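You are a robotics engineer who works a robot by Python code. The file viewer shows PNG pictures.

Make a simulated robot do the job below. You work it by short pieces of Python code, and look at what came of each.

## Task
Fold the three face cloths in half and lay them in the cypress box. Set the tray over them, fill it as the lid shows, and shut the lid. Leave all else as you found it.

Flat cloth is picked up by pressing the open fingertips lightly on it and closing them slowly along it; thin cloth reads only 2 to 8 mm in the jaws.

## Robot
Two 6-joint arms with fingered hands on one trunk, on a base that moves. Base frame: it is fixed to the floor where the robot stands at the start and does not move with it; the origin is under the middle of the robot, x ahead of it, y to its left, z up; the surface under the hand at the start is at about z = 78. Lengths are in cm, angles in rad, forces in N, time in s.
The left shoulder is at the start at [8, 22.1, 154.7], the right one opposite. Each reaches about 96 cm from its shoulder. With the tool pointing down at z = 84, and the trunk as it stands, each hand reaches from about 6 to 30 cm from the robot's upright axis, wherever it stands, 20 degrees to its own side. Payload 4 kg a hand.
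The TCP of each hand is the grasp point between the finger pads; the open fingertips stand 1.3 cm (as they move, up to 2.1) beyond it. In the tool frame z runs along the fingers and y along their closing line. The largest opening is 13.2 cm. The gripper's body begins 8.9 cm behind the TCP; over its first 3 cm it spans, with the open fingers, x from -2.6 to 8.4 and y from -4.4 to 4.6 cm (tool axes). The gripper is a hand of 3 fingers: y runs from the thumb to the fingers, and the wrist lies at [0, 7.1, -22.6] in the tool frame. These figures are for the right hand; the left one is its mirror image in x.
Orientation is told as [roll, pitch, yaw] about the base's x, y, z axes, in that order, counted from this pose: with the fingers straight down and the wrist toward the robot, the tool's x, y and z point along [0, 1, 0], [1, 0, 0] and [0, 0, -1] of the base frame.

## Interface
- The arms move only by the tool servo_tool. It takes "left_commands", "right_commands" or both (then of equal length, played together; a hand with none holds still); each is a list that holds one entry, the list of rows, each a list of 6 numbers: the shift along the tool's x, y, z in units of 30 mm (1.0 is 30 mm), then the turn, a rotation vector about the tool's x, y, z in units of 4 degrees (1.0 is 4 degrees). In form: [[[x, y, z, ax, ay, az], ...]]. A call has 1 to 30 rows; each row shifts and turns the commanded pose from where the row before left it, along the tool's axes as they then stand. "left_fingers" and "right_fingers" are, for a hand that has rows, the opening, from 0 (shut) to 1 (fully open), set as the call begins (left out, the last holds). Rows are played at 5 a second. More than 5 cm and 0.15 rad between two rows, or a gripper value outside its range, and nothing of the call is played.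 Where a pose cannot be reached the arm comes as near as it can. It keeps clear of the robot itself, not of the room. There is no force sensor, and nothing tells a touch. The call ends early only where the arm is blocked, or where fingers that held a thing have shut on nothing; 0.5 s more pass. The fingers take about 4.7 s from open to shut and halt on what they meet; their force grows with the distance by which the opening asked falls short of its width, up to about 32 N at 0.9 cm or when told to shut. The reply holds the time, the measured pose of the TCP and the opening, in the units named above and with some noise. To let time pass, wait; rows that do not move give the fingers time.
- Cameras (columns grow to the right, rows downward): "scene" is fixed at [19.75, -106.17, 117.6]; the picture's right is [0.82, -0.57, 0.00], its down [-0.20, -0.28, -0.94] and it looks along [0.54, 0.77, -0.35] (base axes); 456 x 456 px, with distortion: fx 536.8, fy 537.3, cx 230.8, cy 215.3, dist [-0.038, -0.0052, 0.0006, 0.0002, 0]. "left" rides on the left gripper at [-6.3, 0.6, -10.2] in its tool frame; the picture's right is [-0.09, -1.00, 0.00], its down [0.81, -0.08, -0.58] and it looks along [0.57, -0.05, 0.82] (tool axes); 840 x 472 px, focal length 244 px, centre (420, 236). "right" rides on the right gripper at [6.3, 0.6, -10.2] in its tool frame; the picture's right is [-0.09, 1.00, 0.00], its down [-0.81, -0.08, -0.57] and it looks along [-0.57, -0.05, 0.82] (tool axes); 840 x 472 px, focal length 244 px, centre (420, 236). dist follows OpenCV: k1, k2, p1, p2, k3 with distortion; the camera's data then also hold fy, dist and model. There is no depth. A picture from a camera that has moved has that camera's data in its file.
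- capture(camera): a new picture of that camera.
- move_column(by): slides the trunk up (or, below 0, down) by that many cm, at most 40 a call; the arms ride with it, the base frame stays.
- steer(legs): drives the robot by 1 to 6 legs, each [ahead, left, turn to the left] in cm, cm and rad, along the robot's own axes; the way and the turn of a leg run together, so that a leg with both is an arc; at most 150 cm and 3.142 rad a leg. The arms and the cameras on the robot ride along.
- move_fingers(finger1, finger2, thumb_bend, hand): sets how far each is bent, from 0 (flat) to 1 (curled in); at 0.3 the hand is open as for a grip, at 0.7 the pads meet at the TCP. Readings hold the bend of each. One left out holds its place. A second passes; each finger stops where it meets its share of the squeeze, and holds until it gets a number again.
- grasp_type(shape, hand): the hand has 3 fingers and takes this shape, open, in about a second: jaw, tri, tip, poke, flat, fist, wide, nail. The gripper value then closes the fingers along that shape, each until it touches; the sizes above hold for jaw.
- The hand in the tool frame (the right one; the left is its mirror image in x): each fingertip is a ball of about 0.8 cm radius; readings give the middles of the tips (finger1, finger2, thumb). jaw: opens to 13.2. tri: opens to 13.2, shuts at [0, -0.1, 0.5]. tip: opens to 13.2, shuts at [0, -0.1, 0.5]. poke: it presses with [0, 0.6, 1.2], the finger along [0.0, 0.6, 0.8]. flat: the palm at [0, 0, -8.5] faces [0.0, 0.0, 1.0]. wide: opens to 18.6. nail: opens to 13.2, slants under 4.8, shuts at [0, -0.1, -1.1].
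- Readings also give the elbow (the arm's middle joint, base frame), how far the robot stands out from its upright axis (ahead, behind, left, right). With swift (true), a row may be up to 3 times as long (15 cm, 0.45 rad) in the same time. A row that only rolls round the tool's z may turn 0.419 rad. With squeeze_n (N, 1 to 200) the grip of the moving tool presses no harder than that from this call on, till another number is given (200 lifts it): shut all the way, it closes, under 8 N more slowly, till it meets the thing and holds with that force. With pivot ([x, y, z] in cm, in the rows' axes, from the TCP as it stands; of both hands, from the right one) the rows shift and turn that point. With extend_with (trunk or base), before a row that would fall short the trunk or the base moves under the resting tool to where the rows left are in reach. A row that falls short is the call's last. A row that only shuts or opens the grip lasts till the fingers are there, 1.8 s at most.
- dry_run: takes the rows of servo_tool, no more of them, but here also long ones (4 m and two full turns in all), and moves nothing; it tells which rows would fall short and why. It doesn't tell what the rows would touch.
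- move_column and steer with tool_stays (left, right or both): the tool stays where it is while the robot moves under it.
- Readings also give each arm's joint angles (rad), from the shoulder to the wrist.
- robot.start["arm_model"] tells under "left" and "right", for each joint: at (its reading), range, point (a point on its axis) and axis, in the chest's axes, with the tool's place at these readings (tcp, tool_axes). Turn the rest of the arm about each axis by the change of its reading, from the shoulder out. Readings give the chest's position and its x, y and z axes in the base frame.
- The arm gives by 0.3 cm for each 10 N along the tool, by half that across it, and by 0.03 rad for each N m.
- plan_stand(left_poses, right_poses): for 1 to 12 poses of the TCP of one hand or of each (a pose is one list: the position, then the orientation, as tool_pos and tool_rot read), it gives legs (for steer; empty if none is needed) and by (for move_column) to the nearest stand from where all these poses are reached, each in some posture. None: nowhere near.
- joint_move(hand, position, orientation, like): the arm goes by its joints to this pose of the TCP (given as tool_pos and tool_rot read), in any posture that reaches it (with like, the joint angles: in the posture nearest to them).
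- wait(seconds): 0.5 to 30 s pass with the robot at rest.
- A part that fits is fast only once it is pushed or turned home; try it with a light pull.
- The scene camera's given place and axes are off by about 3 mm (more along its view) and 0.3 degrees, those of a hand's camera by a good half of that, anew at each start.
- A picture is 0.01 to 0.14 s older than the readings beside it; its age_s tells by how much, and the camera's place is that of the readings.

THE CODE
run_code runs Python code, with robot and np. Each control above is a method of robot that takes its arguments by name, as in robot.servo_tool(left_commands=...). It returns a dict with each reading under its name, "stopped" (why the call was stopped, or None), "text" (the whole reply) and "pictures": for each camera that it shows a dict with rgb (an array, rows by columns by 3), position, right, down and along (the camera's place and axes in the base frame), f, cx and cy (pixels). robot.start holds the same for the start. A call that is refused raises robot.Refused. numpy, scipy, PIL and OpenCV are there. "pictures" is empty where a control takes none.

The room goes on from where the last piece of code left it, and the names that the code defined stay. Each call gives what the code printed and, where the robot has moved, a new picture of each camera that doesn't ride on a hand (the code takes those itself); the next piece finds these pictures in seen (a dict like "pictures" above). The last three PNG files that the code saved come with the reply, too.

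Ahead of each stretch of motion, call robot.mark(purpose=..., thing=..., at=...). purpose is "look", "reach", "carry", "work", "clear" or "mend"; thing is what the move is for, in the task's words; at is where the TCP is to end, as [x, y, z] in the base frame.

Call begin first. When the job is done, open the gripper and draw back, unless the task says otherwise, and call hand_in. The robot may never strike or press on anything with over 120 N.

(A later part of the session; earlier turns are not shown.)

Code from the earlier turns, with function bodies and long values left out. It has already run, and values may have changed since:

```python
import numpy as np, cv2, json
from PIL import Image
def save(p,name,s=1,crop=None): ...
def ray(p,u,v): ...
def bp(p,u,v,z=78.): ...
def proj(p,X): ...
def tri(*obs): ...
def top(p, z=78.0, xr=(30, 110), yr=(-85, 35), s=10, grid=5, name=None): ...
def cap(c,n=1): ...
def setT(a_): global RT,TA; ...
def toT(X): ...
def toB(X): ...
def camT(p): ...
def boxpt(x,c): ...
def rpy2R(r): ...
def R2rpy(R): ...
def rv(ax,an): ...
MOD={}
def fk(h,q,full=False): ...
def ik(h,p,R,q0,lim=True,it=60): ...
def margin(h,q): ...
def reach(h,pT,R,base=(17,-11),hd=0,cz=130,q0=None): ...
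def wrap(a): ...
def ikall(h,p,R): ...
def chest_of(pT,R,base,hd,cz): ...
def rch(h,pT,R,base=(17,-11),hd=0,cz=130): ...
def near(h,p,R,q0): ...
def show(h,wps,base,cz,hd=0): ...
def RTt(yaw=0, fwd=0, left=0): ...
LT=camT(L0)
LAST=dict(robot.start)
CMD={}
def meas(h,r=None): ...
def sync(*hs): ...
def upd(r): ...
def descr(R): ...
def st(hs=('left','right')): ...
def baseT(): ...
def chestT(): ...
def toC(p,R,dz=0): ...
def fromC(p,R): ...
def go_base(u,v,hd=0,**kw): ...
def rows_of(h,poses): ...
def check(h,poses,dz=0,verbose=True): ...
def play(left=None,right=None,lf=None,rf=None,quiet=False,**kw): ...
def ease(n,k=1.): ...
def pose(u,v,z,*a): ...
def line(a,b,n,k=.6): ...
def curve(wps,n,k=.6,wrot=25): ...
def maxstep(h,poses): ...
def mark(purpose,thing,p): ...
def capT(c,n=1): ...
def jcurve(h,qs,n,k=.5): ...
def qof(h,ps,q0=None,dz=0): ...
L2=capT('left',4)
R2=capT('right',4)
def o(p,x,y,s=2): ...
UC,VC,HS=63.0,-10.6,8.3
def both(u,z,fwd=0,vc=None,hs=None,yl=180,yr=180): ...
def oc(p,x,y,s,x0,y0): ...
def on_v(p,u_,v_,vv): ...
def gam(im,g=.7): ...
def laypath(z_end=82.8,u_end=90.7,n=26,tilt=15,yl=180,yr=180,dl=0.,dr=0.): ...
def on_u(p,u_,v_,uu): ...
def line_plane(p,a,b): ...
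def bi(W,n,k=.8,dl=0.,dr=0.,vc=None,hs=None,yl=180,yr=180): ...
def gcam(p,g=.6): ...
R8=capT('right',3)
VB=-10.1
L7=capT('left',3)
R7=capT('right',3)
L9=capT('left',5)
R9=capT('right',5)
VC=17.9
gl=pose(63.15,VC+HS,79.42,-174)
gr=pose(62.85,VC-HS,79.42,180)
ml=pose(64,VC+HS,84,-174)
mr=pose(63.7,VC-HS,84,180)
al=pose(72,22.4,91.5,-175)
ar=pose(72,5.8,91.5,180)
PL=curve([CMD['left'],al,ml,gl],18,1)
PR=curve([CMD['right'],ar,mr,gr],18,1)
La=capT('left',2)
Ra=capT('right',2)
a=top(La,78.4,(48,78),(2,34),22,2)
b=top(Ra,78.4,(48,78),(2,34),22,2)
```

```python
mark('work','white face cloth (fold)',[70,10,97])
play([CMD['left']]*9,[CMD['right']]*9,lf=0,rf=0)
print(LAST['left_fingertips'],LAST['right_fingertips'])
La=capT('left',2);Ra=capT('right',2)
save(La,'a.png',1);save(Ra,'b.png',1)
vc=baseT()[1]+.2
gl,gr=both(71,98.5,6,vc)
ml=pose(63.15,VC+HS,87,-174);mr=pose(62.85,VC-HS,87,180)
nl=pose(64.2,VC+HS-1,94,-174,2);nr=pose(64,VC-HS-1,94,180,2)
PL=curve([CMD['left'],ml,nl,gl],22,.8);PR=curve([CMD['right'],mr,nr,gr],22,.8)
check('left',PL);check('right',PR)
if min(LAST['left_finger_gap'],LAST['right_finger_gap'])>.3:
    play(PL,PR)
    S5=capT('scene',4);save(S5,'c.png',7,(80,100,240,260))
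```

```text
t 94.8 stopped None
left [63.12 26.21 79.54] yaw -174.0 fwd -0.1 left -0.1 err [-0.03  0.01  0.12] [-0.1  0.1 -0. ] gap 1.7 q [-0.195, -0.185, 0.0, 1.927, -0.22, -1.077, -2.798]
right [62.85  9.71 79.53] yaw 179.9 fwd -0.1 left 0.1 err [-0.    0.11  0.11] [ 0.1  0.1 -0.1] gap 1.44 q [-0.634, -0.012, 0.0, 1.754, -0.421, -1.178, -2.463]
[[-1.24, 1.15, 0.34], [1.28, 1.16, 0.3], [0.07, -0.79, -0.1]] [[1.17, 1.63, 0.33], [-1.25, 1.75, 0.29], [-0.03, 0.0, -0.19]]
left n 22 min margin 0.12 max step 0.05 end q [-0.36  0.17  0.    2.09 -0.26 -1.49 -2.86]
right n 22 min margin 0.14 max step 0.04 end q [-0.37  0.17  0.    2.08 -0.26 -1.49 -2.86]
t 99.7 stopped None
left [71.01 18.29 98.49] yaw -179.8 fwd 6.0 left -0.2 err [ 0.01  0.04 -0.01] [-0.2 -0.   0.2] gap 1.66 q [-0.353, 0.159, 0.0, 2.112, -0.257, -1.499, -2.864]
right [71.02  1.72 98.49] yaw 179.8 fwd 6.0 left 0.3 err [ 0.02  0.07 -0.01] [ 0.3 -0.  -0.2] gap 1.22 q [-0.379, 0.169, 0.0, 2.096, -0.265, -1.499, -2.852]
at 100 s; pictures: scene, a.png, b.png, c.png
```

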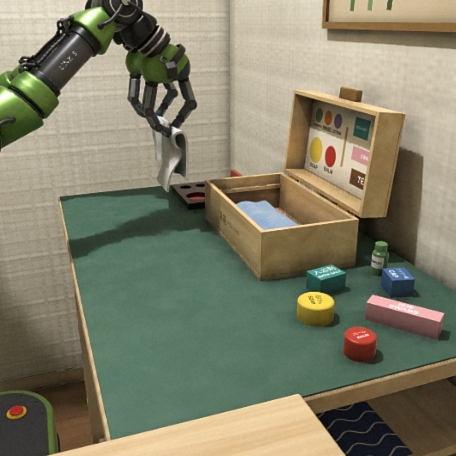

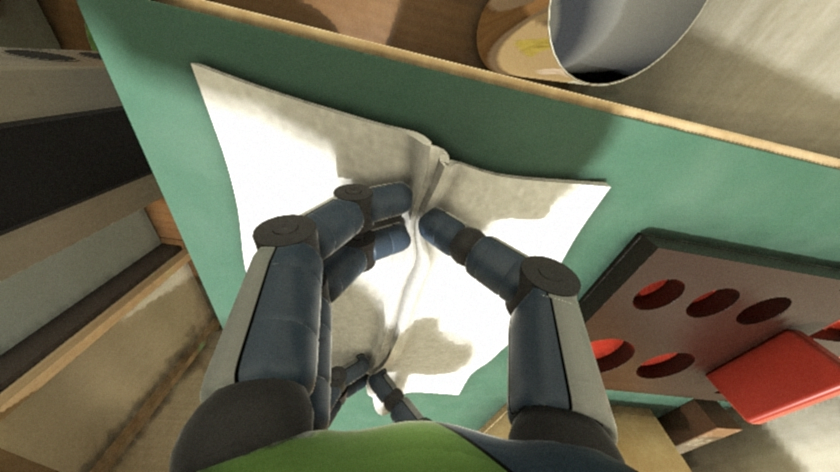

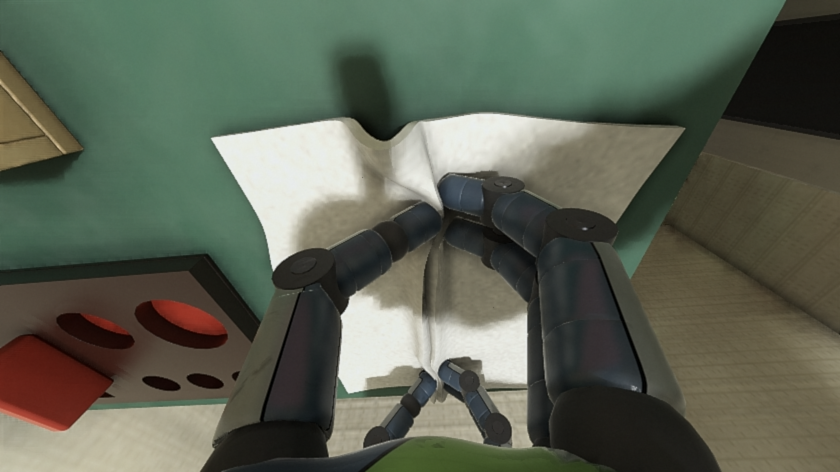

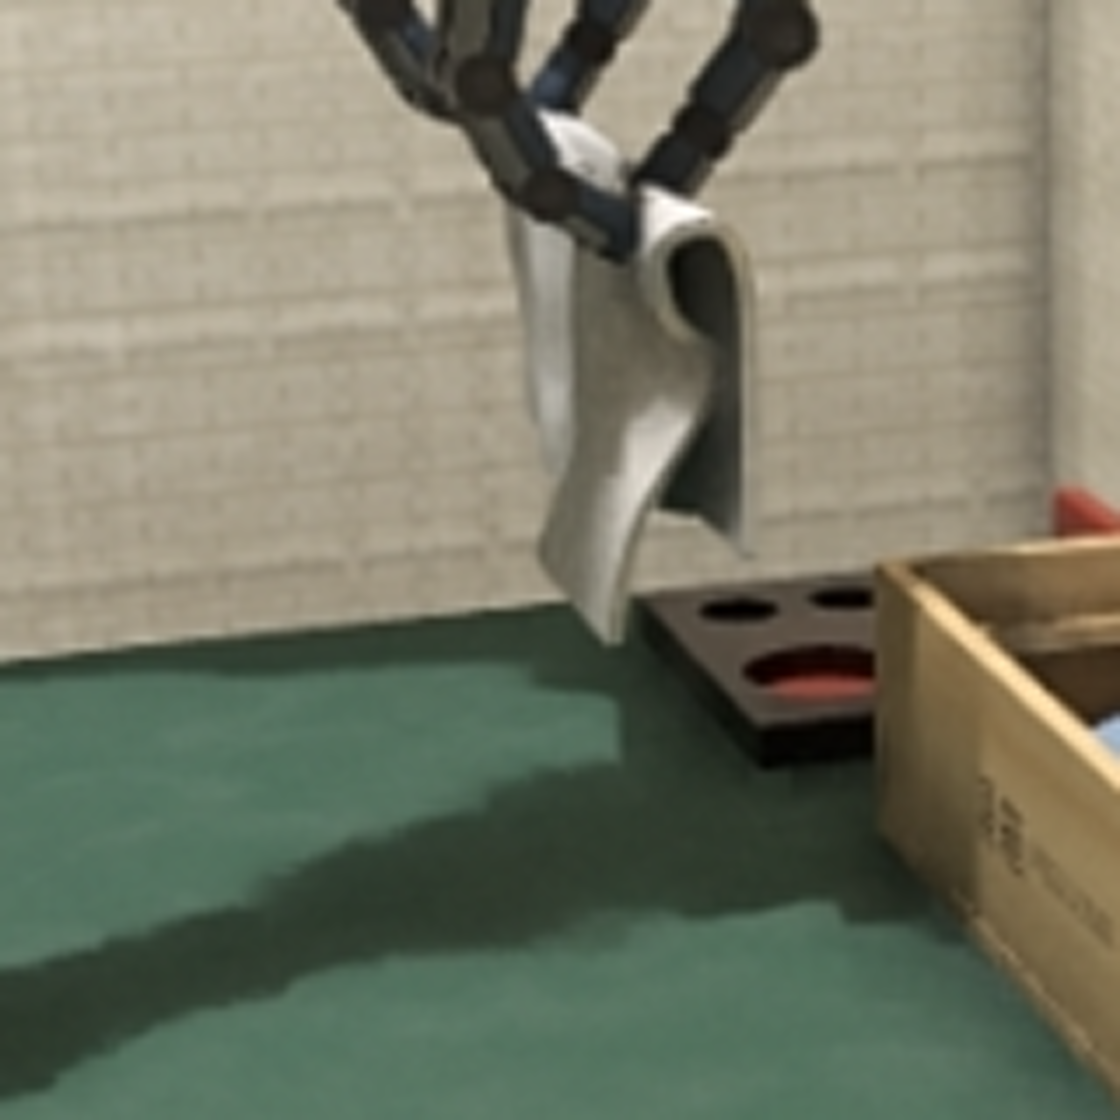

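```python
mark('carry','white face cloth',[84,-10,84.2])
go_base(17.3,-10.2,0)
VB=-10.0
PL,PR=bi([(80,99.3,11),(88.5,97.5,17),(92.5,94,20),(92.7,92.9,20)],18,.8,dl=0,dr=.4)
check('left',PL);check('right',PR)
play(PL,PR)
S5=capT('scene',3);save(S5,'c.png',5,(170,80,420,300))
PL,PR=bi([(89.5,90.8,14),(86.2,87.8,2),(84.6,85.6,-8),(83.8,84.2,-13)],22,.5,dl=0,dr=.4)
check('left',PL);check('right',PR)
play(PL,PR)
L6=capT('left',2);R6=capT('right',2)
save(L6,'a.png',2);save(R6,'b.png',2)
```

```text
base [ 17.61 -10.44  -0.11] None
left n 18 min margin 0.11 max step 0.06 end q [-0.25  0.48  0.    1.36 -0.29 -0.82 -2.81]
right n 18 min margin 0.12 max step 0.06 end q [-0.26  0.5   0.    1.33 -0.31 -0.82 -2.8 ]
t 106.5 stopped None
left [92.72 -1.59 92.9 ] yaw 179.9 fwd 20.0 left -0.3 err [0.02 0.11 0.  ] [-0.2  0.  -0.2] gap 1.51 q [-0.244, 0.468, 0.0, 1.388, -0.281, -0.838, -2.827]
right [ 93.12 -18.13  92.87] yaw -179.8 fwd 20.0 left -0.1 err [ 0.02  0.17 -0.03] [-0.2  0.   0.1] gap 1.18 q [-0.265, 0.489, 0.0, 1.354, -0.311, -0.833, -2.798]
left n 22 min margin 0.11 max step 0.03 end q [-0.24  0.58  0.    1.08 -0.11 -1.2  -2.89]
right n 22 min margin 0.12 max step 0.03 end q [-0.24  0.6   0.    1.05 -0.12 -1.19 -2.88]
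t 111.3 stopped None
left [83.88 -1.61 84.22] yaw -180.0 fwd -12.9 left -0.2 err [0.08 0.09 0.02] [-0.2 -0.1  0.1] gap 1.39 q [-0.23, 0.567, 0.0, 1.114, -0.108, -1.216, -2.896]
right [ 84.28 -18.13  84.2 ] yaw -179.9 fwd -13.0 left 0.2 err [0.08 0.17 0.  ] [0.2 0.  0. ] gap 1.13 q [-0.248, 0.592, 0.0, 1.072, -0.117, -1.203, -2.878]
at 111 s; pictures: scene, c.png, a.png, b.png
```

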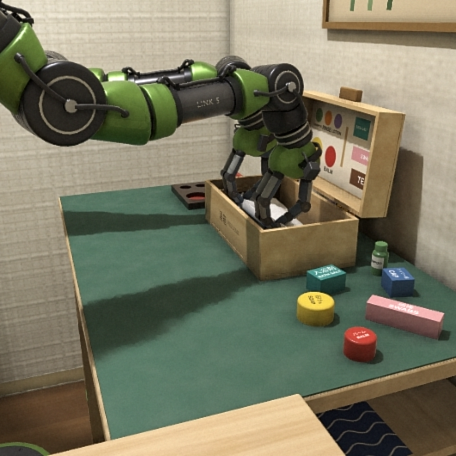

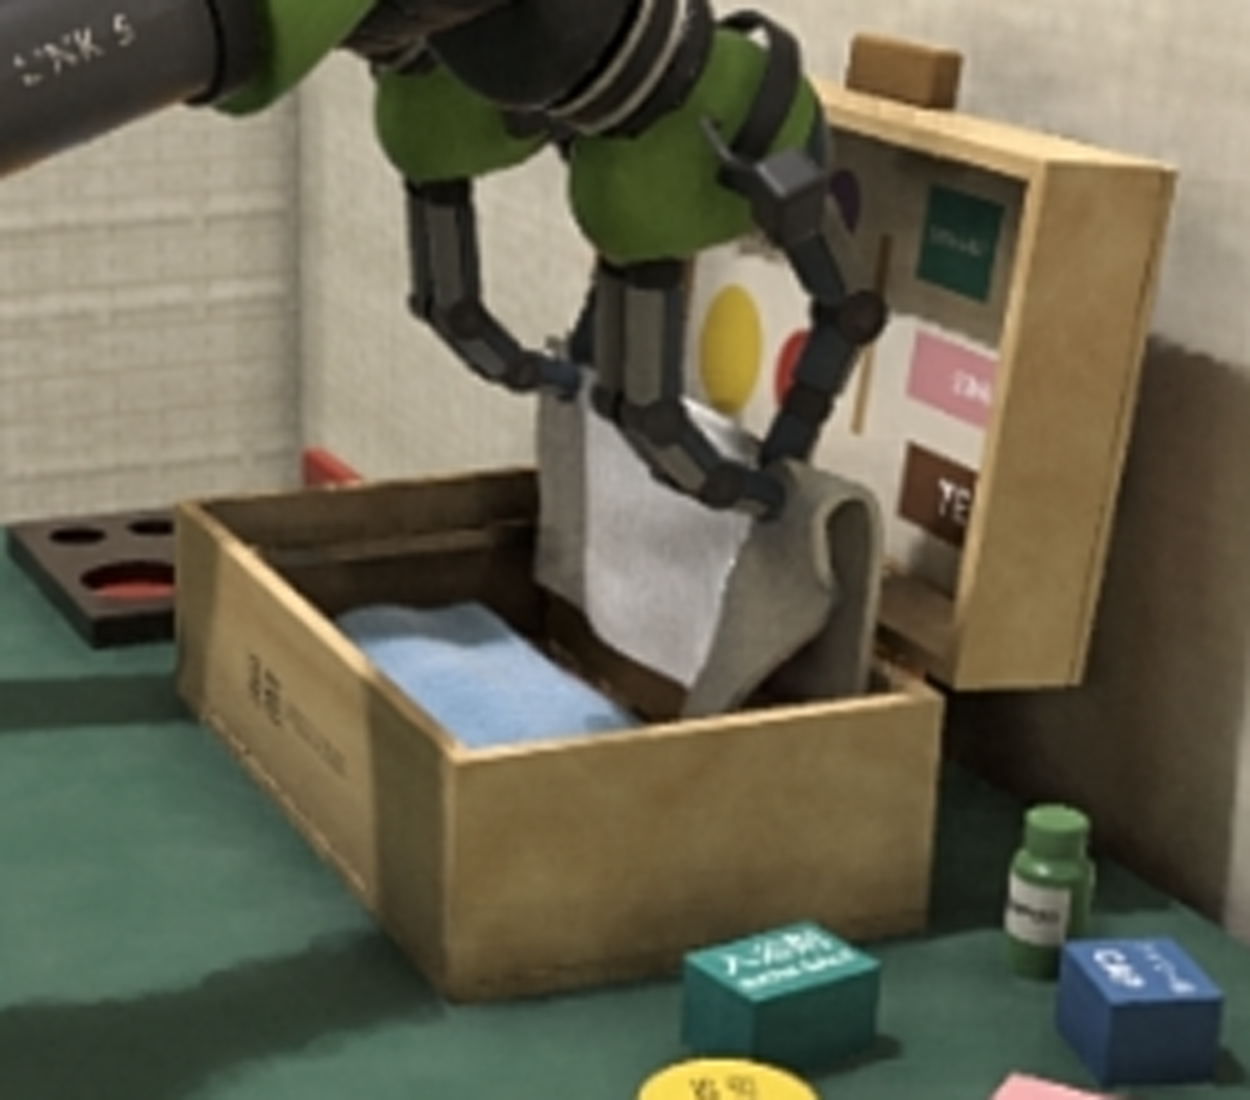

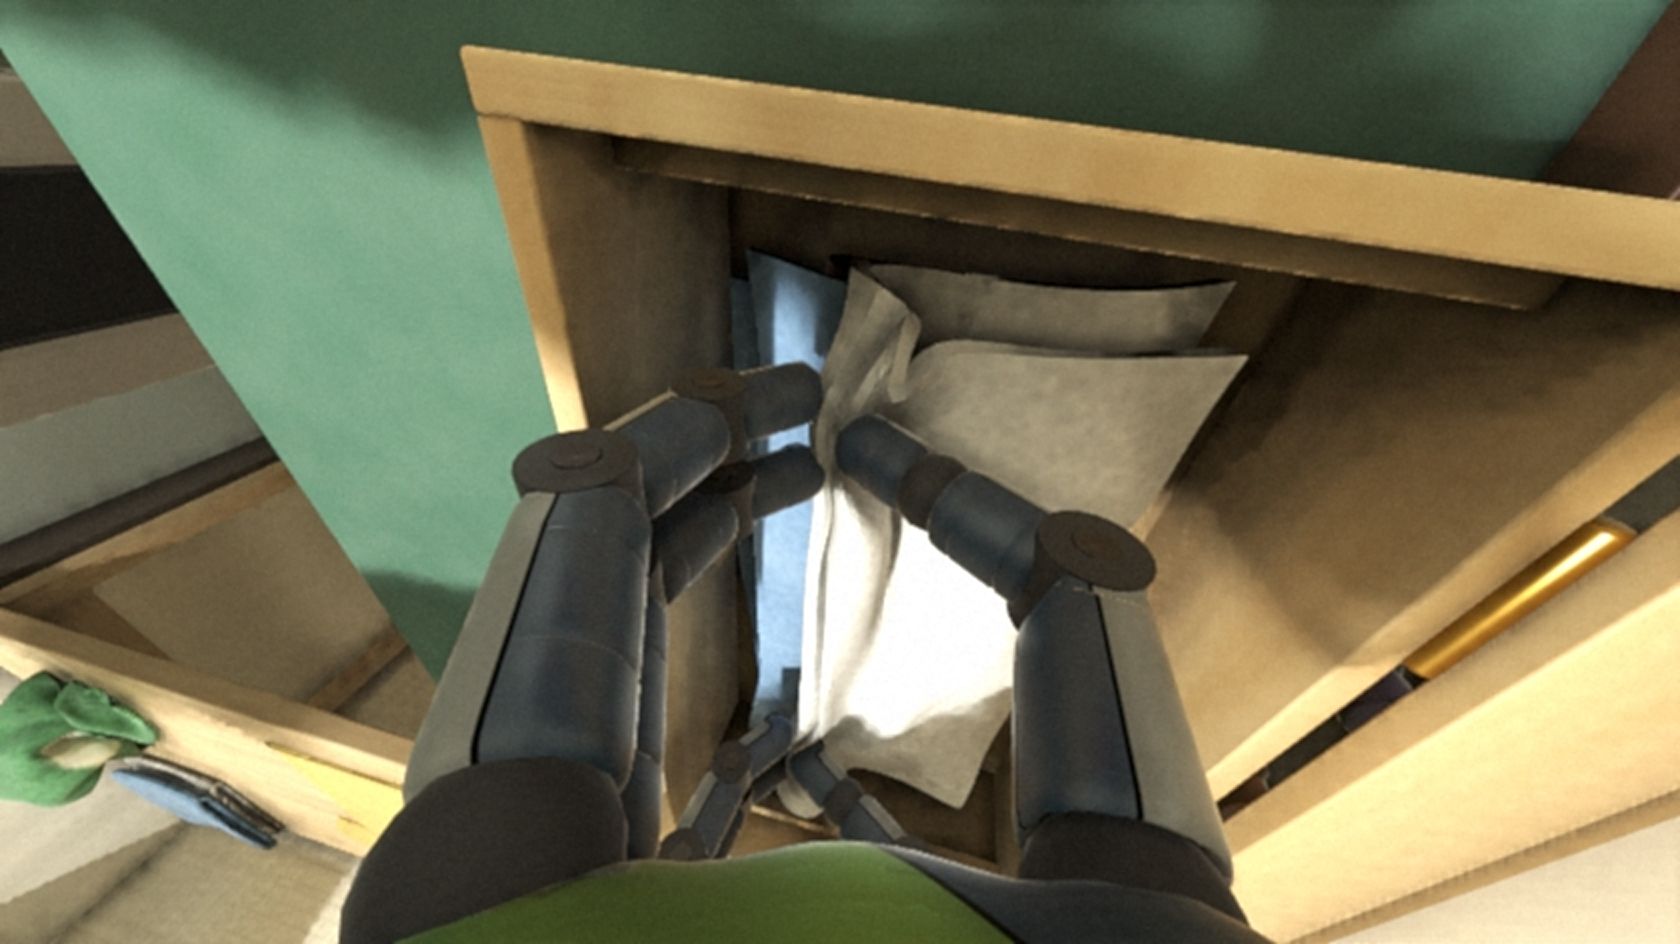

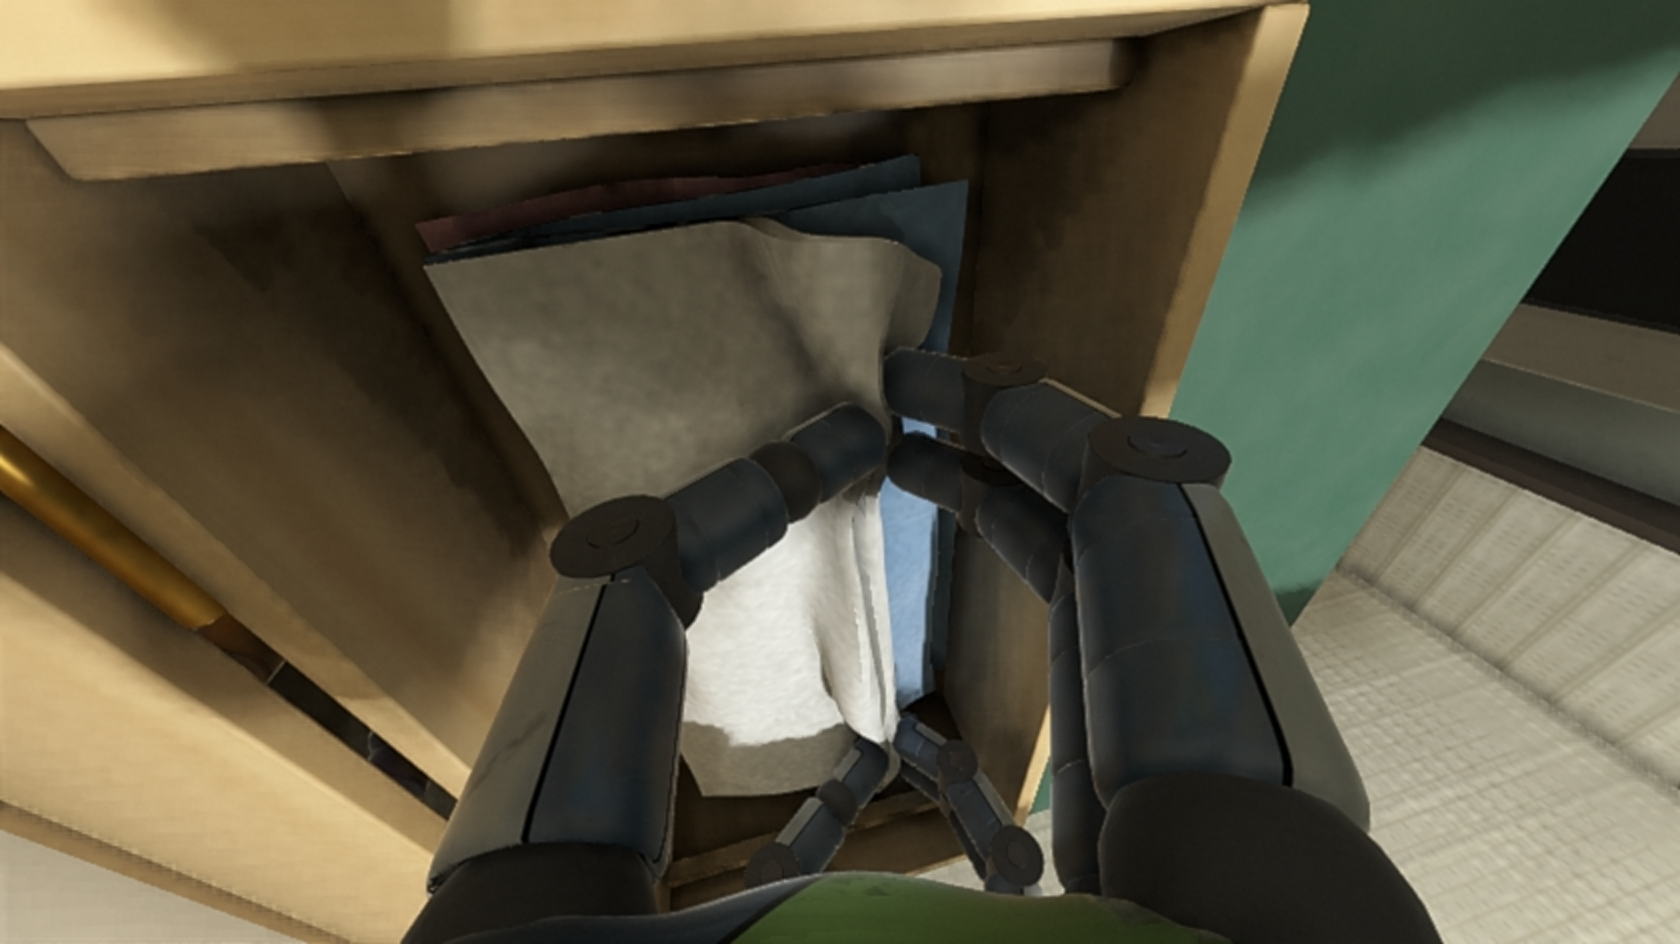

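```python
mark('clear','white face cloth',[81,VB,93.5])
PL,PR=bi([(83.6,84.7,-13),(83.4,86,-12)],6,.3,dl=0,dr=.4)
play(PL,PR,lf=.25,rf=.25,quiet=True)
PL,PR=bi([(83,90,-6),(81.5,93.5,0)],8,.6)
play(PL,PR,lf=.34,rf=.34)
L7=capT('left',3);R7=capT('right',3);S7=capT('scene',6)
save(L7,'a.png',3,(360,0,740,380));save(R7,'b.png',3,(120,0,500,380))
save(S7,'c.png',8,(195,160,370,290))
```

```text
t 115.6 stopped None
left [81.49 -1.64 93.48] yaw -179.9 fwd 0.0 left -0.2 err [-0.01  0.06 -0.02] [-0.2 -0.   0.1] gap 4.61 q [-0.265, 0.4, 0.0, 1.628, -0.173, -1.347, -2.896]
right [ 81.5  -18.12  93.48] yaw -180.0 fwd -0.1 left 0.1 err [-0.    0.18 -0.02] [0.1 0.1 0. ] gap 4.46 q [-0.286, 0.408, 0.0, 1.614, -0.187, -1.347, -2.878]
at 116 s; pictures: scene, a.png, b.png, c.png
```

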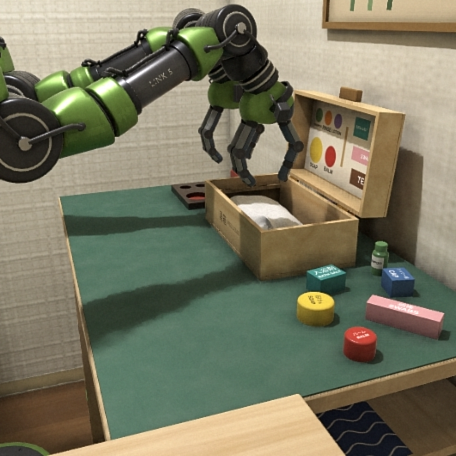

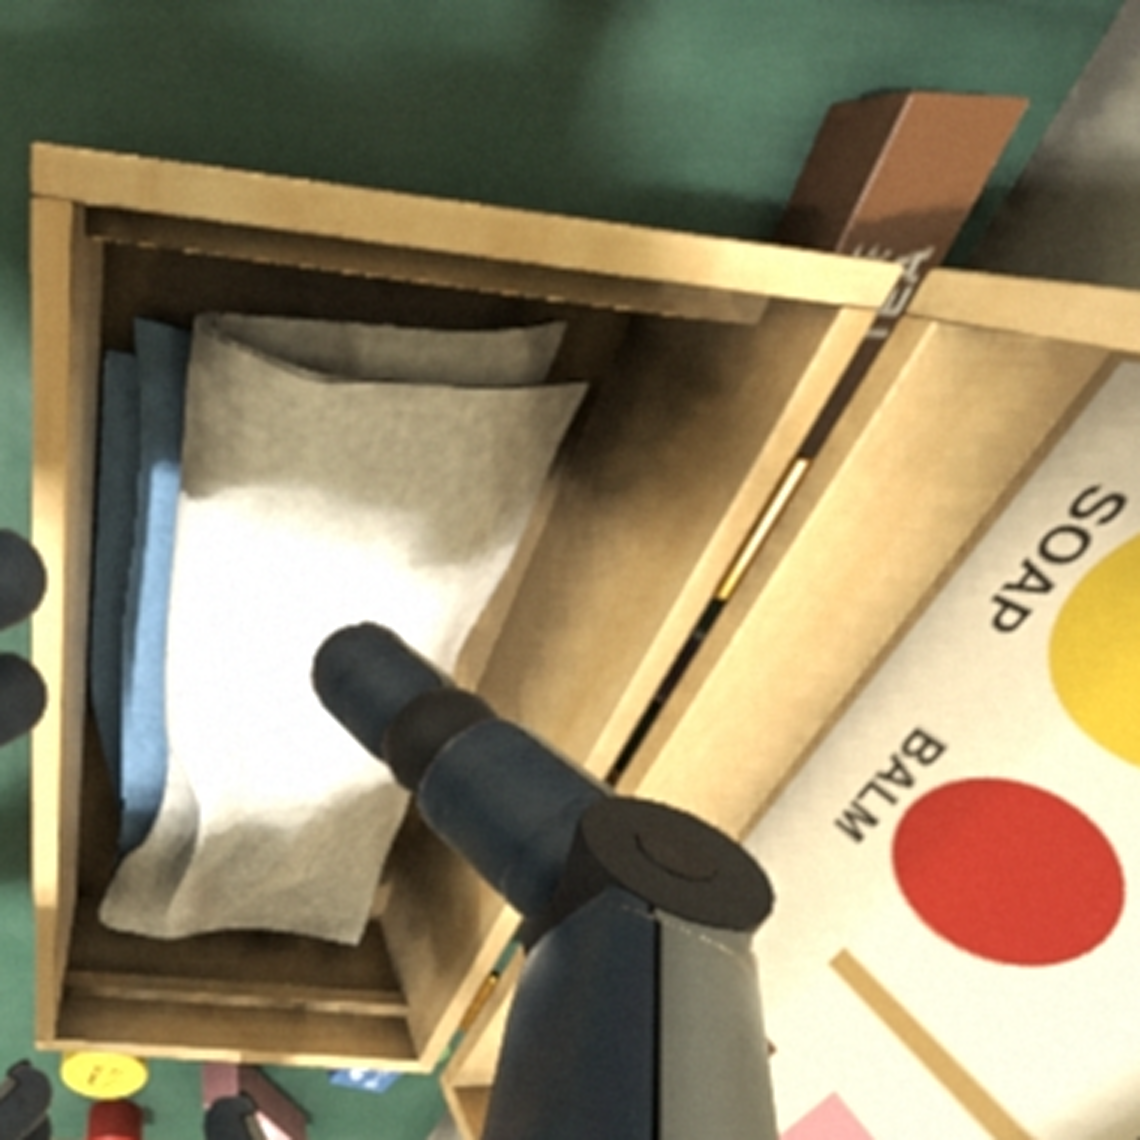

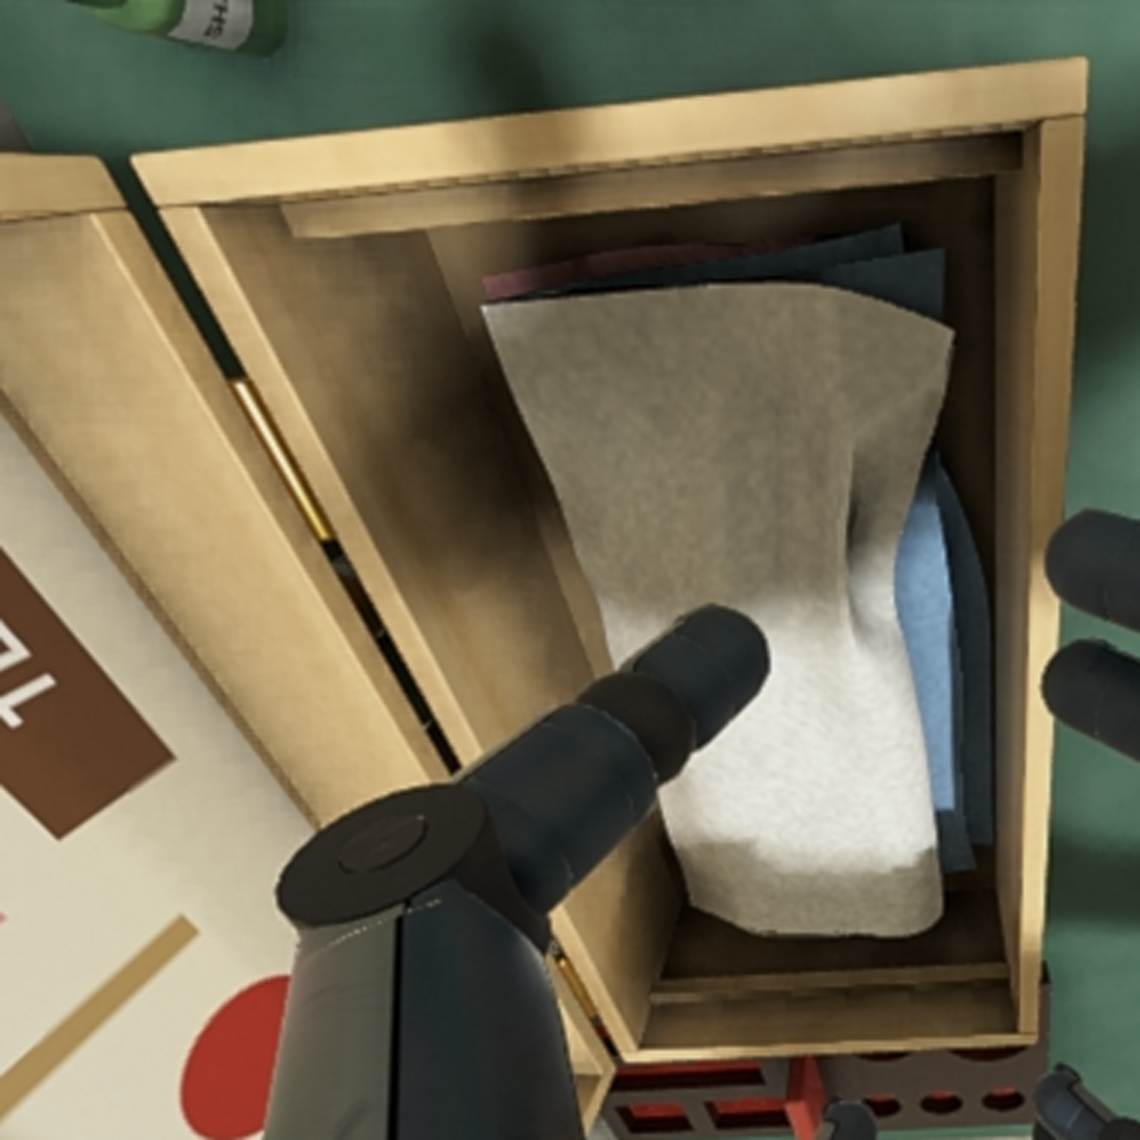

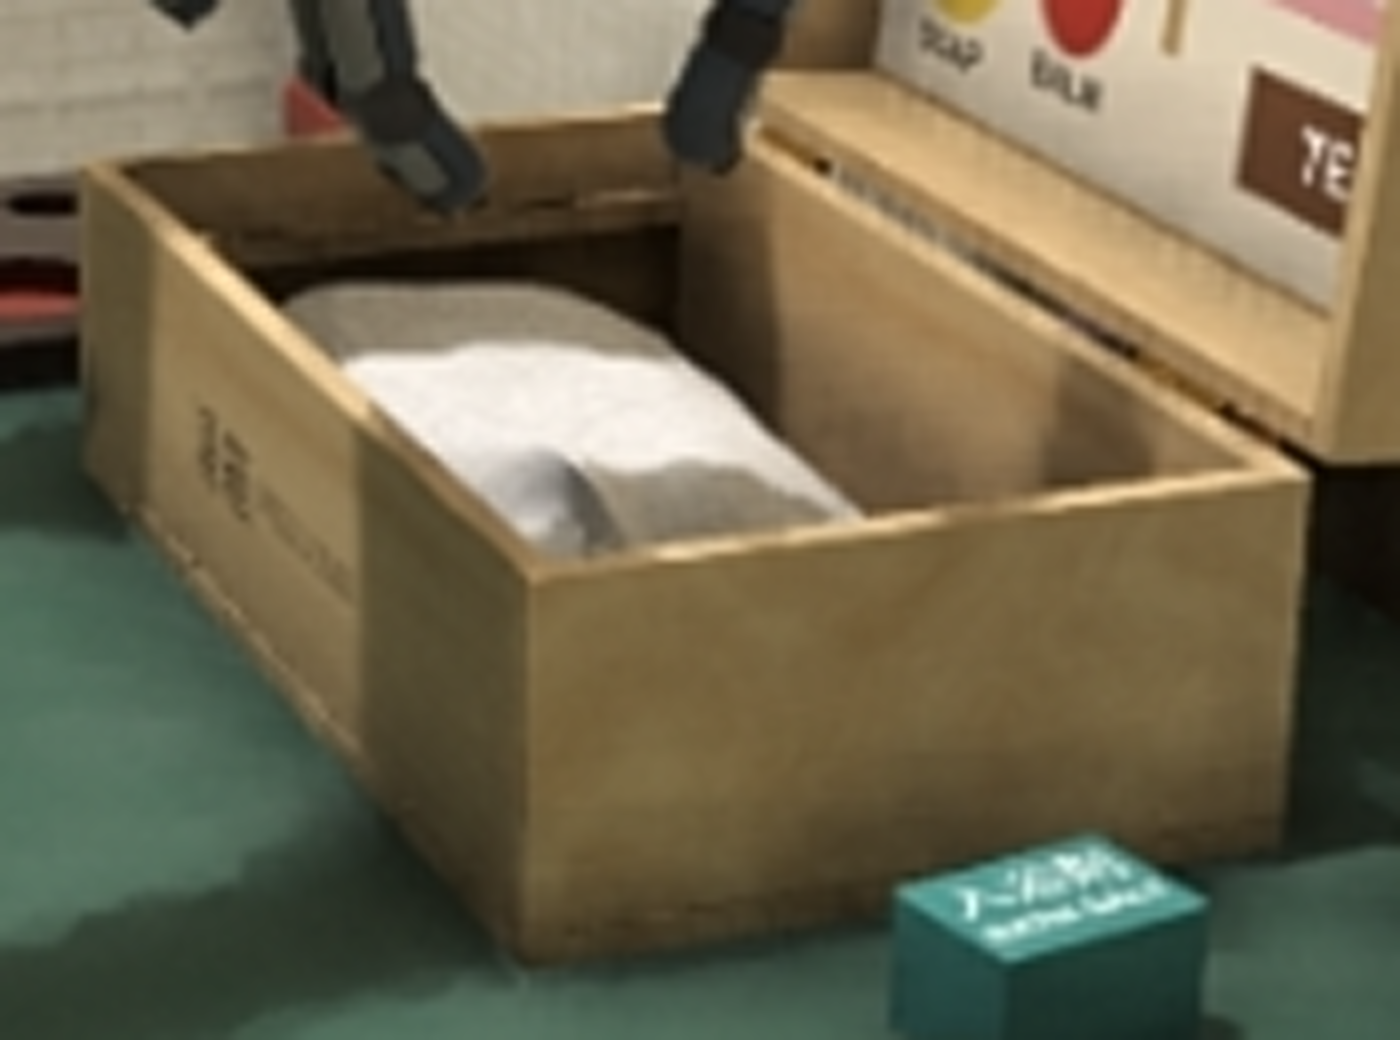

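```python
ol=lambda x,y: oc(L7,x,y,3,360,0)
orr=lambda x,y: oc(R7,x,y,3,120,0)
print('white TL',tri(ol(587,383),orr(691,905)),'TR',tri(ol(360,945),orr(482,305)),'fold R',tri(ol(102,918),orr(952,330)),'left top',tri(ol(330,382),orr(840,936)),'foldL',tri(ol(215,335),orr(925,932)))
print('hump',tri(ol(195,810),orr(848,570),oc(S7,560,450,8,195,160)))
for nm,a,b in [('FL',(31,143),(1036,1042)),('BL',(899,264),(622,1063)),('FR',(36,1050),(1087,58)),('BR',(431,1071),(131,156))]:
    print(nm,tri(ol(*a),orr(*b)))
a=top(L7,82,(74,98),(-28,7),22,2);b=top(R7,82,(74,98),(-28,7),22,2)
Image.fromarray(np.hstack([a,b])).save('c.png')
# tray
print('tray near right top',tri(o(L9,756,406),o(R9,925,458)),'near left top',tri(o(L9,755,38),o(R9,927,626)),'far right top',tri(o(L9,1255,445),o(R9,458,496)))
print('handle top left',tri(o(L9,1128,214),o(R9,719,638)),'top right',tri(o(L9,1066,384),o(R9,691,571)))
print('soap well',tri(o(L9,828,323),o(R9,871,520)),'b1',tri(o(L9,822,147),o(R9,888,599)))
top(gcam(L9,.7),79.6,(74,108),(8,30),35,2,'a.png')
```

```text
white TL (array([92.89,  1.29, 81.37]), array([0.07, 0.07])) TR (array([ 91.89, -23.1 ,  82.27]), array([0.03, 0.03])) fold R (array([ 79.88, -21.49,  82.91]), array([0.04, 0.04])) left top (array([85.45,  1.03, 83.75]), array([0.39, 0.39])) foldL (array([82.15,  1.78, 83.29]), array([0.11, 0.11]))
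hump (array([ 83.23, -14.71,  83.7 ]), array([0.53, 0.76, 0.73]))
FL (array([78.  ,  5.1 , 86.63]), array([0.09, 0.09]))
BL (array([95.47,  4.8 , 86.69]), array([0.17, 0.17]))
FR (array([ 77.47, -26.09,  86.46]), array([0.07, 0.07]))
BR (array([ 95.18, -26.35,  86.41]), array([0.1, 0.1]))
tray near right top (array([75.98, 11.63, 79.55]), array([0.02, 0.02])) near left top (array([75.96, 26.98, 79.84]), array([0.11, 0.11])) far right top (array([105.12,  11.69,  79.54]), array([0.13, 0.13]))
handle top left (array([90.55, 22.89, 82.95]), array([0.04, 0.04])) top right (array([90.53, 16.01, 83.24]), array([0.04, 0.04]))
soap well (array([79.53, 16.48, 79.18]), array([0.04, 0.04])) b1 (array([78.73, 23.86, 79.63]), array([0.03, 0.03]))
at 116 s; pictures: c.png, a.png
```

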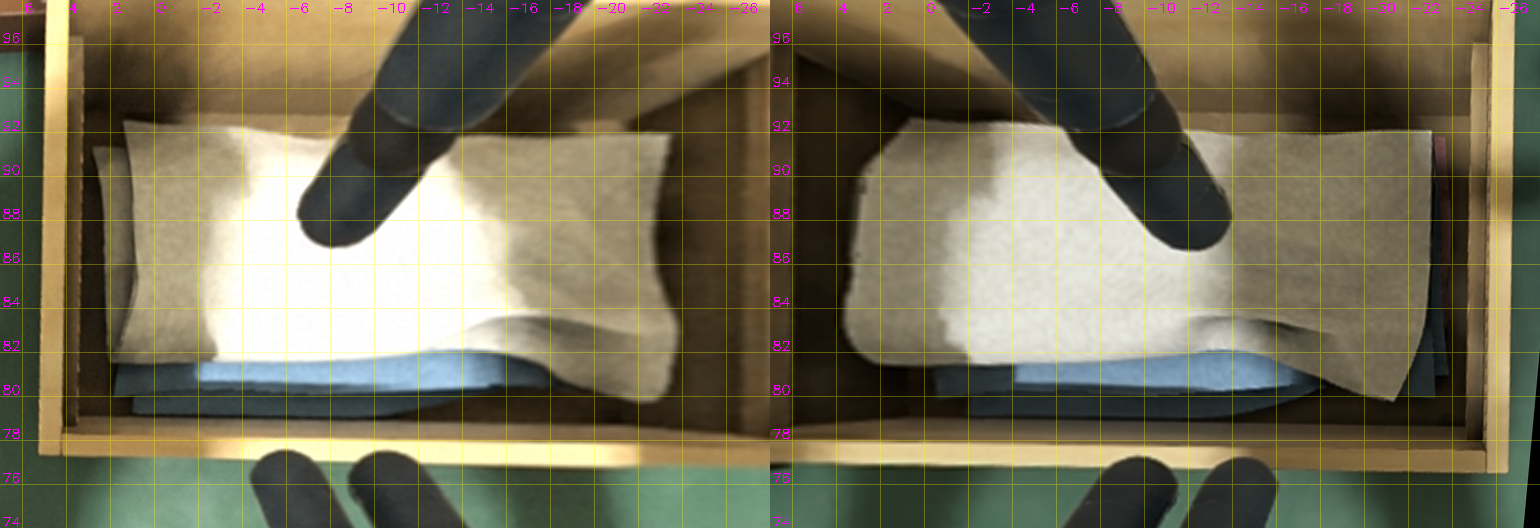

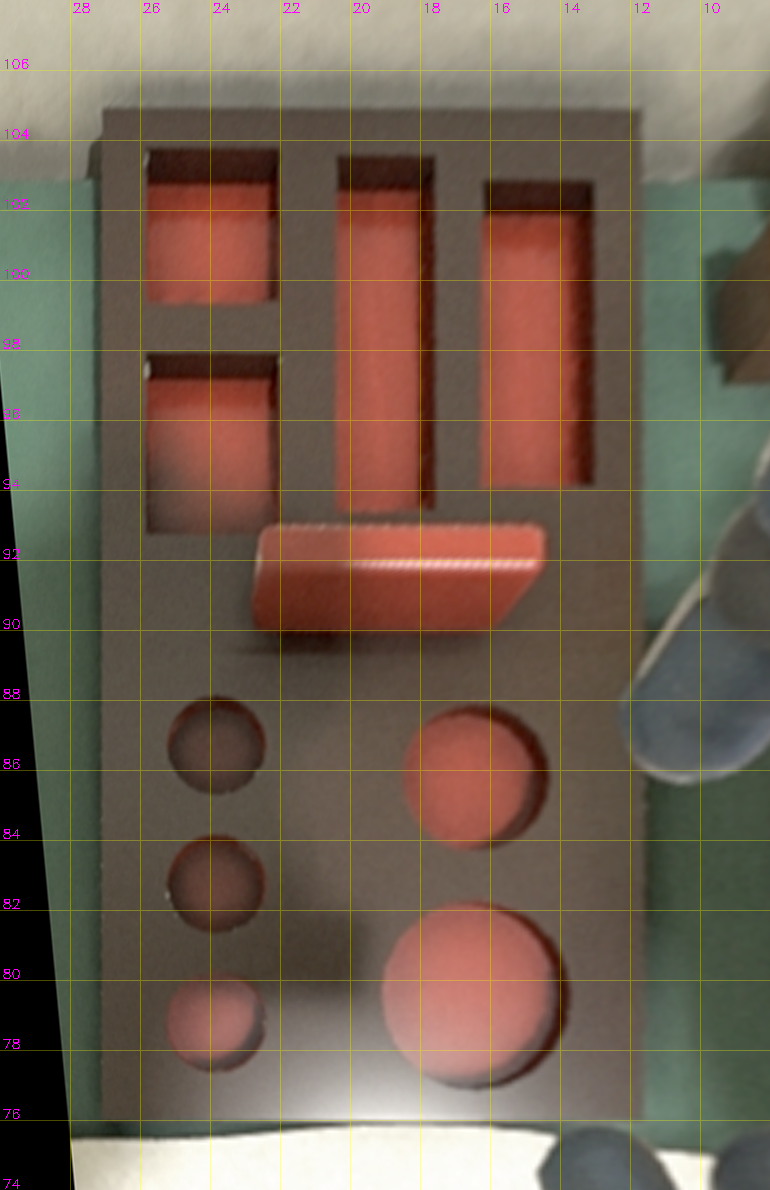

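```python
def RTy(yaw,ty=0,tx=0):
    # vertical tool at yaw, then tilt in the hand's own terms: ty = fingertips toward the thumb side, tx = fingertips away from right camera side (-x)
    return RTt(yaw)@rv([1,0,0],np.radians(ty))@rv([0,1,0],-np.radians(tx))
print(descr(RTy(180,20,0)),'|',descr(RTy(180,0,15)),'|',descr(RTy(90,0,15)))
def mg(h,p,R,base,cz,hd=0,neg=True):
    o_=[x for x in ikall(h,*chest_of(p,R,base,hd,cz)) if x[1][3]>0 and abs(x[1][0])<1.87 and abs(x[1][4])<1.6]
    if not o_: return '   --- '
    q=o_[0][1].copy()
    if neg and q[6]>1: q[6]-=2*np.pi
    rg=MOD[h]['rg'];m=np.minimum(q-rg[:,0],rg[:,1]-q);m[2]=9
    return '%5.2f/%d'%(m.min(),m.argmin())
K=[('tray pick',(90.5,19.4,82),RTy(180,0,10)),('tray lift',(78,17,92),RTy(170,0,10)),('tray mid',(72,5,93),RTy(120,0,10)),('tray above',(86.3,-10.6,93),RTy(90,0,10)),('tray in',(86.3,-10.6,88.5),RTy(90,0,10)),('slide end',(84.3,13.4,88.5),RTy(90,0,10)),
('rinse',(100,-16.6,82.5),RTy(155,15)),('lotion',(99.5,-9.5,82.5),RTy(165,15)),('shampoo',(97.3,-29.3,82.5),RTy(140,15)),('salt',(87,-32,80.5),RTy(102,0)),('place b1',(88.85,25.1,89.5),RTy(180,15)),('above b1',(88,25.1,95),RTy(180,15)),('salt place',(89,8.5,87.5),RTy(180,0))]
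for base in ((20.5,12),(20.5,8)):
  for nm,p,R in K: print(base,'%-11s'%nm,[mg('right',p,R,base,cz) for cz in (137.6,133,128)])
top(gcam(R8,.8),80.85,(74,104),(-54,-24),30,2,'a.png');top(gcam(R2,.8),80.85,(74,104),(-54,-24),30,2,'b.png')
```

```text
yaw 180.0 fwd 20.0 left -0.0 | yaw 180.0 fwd 0.0 left 15.0 | yaw 90.0 fwd 15.0 left -0.0
(20.5, 12) tray pick   [' 0.46/6', ' 0.42/6', ' 0.39/6']
(20.5, 12) tray lift   [' 0.59/6', ' 0.54/5', ' 0.42/5']
(20.5, 12) tray mid    [' 0.19/5', ' 0.09/5', '-0.01/5']
(20.5, 12) tray above  [' 0.21/5', ' 0.13/5', ' 0.04/5']
(20.5, 12) tray in     [' 0.30/5', ' 0.21/5', ' 0.12/5']
(20.5, 12) slide end   [' 0.13/5', ' 0.03/5', '-0.06/5']
(20.5, 12) rinse       [' 0.65/6', ' 0.51/6', ' 0.41/6']
(20.5, 12) lotion      [' 0.48/6', ' 0.37/6', ' 0.29/6']
(20.5, 12) shampoo     [' 0.70/3', ' 0.63/6', ' 0.52/6']
(20.5, 12) salt        [' 0.80/5', ' 0.68/5', ' 0.56/5']
(20.5, 12) place b1    [' 0.68/6', ' 0.60/6', ' 0.52/6']
(20.5, 12) above b1    [' 0.58/6', ' 0.51/6', ' 0.44/6']
(20.5, 12) salt place  [' 0.23/6', ' 0.20/6', ' 0.17/6']
(20.5, 8) tray pick   [' 0.56/3', ' 0.51/6', ' 0.47/6']
(20.5, 8) tray lift   [' 0.66/5', ' 0.55/5', ' 0.43/5']
(20.5, 8) tray mid    [' 0.16/5', ' 0.06/5', '-0.03/5']
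(20.5, 8) tray above  [' 0.17/5', ' 0.09/5', ' 0.01/5']
(20.5, 8) tray in     [' 0.26/5', ' 0.17/5', ' 0.08/5']
(20.5, 8) slide end   [' 0.14/5', ' 0.04/5', '-0.05/5']
(20.5, 8) rinse       [' 0.70/3', ' 0.59/6', ' 0.49/6']
(20.5, 8) lotion      [' 0.59/6', ' 0.47/6', ' 0.38/6']
(20.5, 8) shampoo     [' 0.75/3', ' 0.69/6', ' 0.58/6']
(20.5, 8) salt        [' 0.73/5', ' 0.62/5', ' 0.51/5']
(20.5, 8) place b1    [' 0.79/6', ' 0.69/6', ' 0.60/6']
(20.5, 8) above b1    [' 0.67/6', ' 0.59/6', ' 0.52/6']
(20.5, 8) salt place  [' 0.31/6', ' 0.27/6', ' 0.24/6']
at 116 s; pictures: a.png, b.png
```

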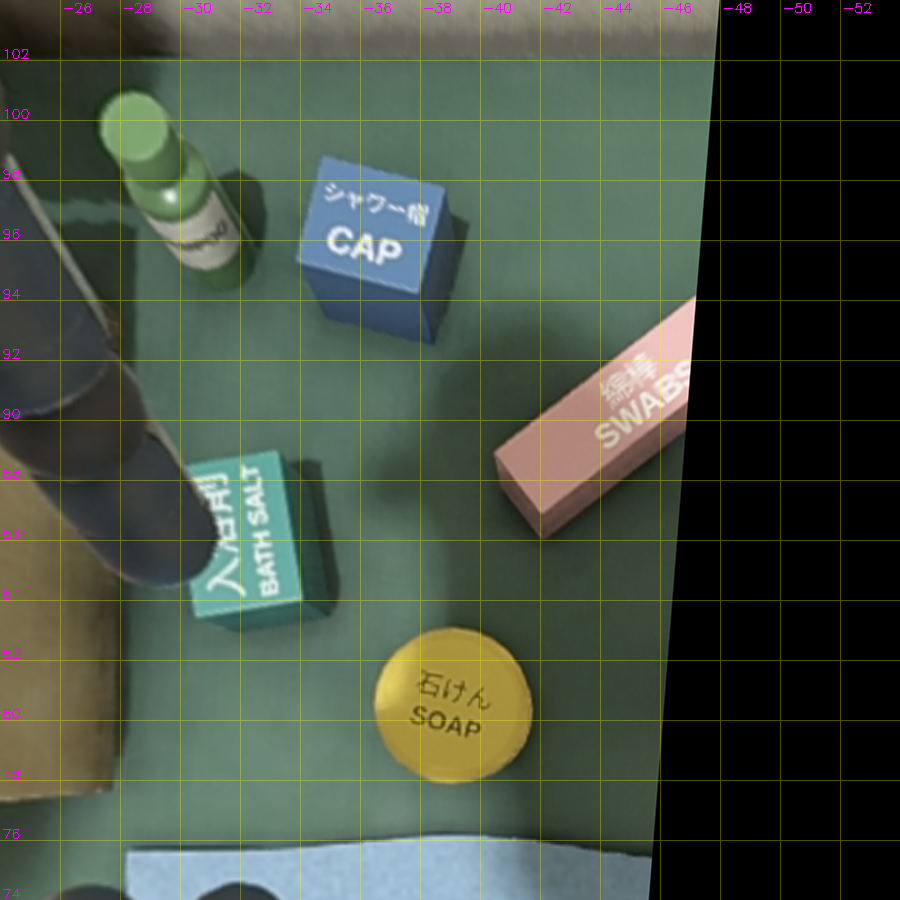

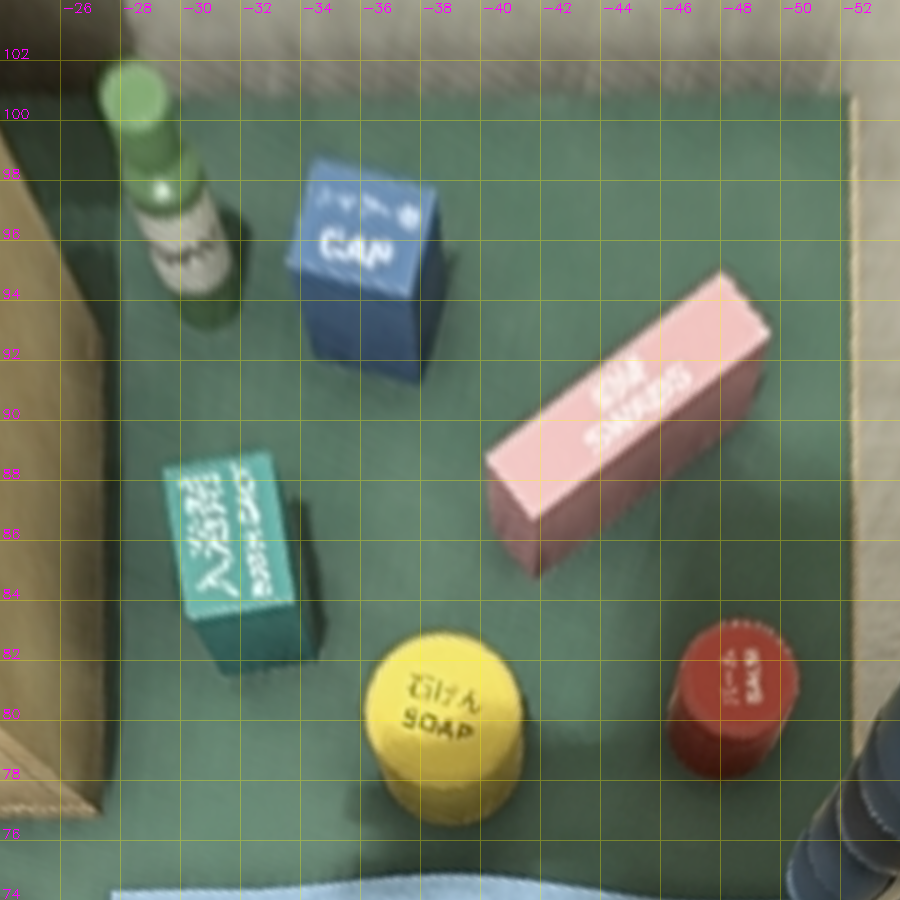

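```python
mark('reach','tray',[90.5,19.4,82])
go_base(20.5,9.5,0);st()
L10=capT('left',5);R10=capT('right',5)
save(gam(L10['rgb'],.7),'a.png',2);save(gam(R10['rgb'],.7),'b.png',2)
```

```text
base [20.42  9.6   0.35] None
t 117.7 stopped None
left [84.36 18.46 93.49] yaw -179.8 fwd 0.0 left -0.3 err [0. 0. 0.] [0. 0. 0.] gap 4.61 q [-0.265, 0.4, 0.0, 1.628, -0.171, -1.346, -2.894]
right [84.37  2.   93.48] yaw -179.9 fwd -0.1 left -0.0 err [0. 0. 0.] [0. 0. 0.] gap 4.46 q [-0.286, 0.408, 0.0, 1.614, -0.187, -1.347, -2.878]
at 118 s; pictures: scene, a.png, b.png
```

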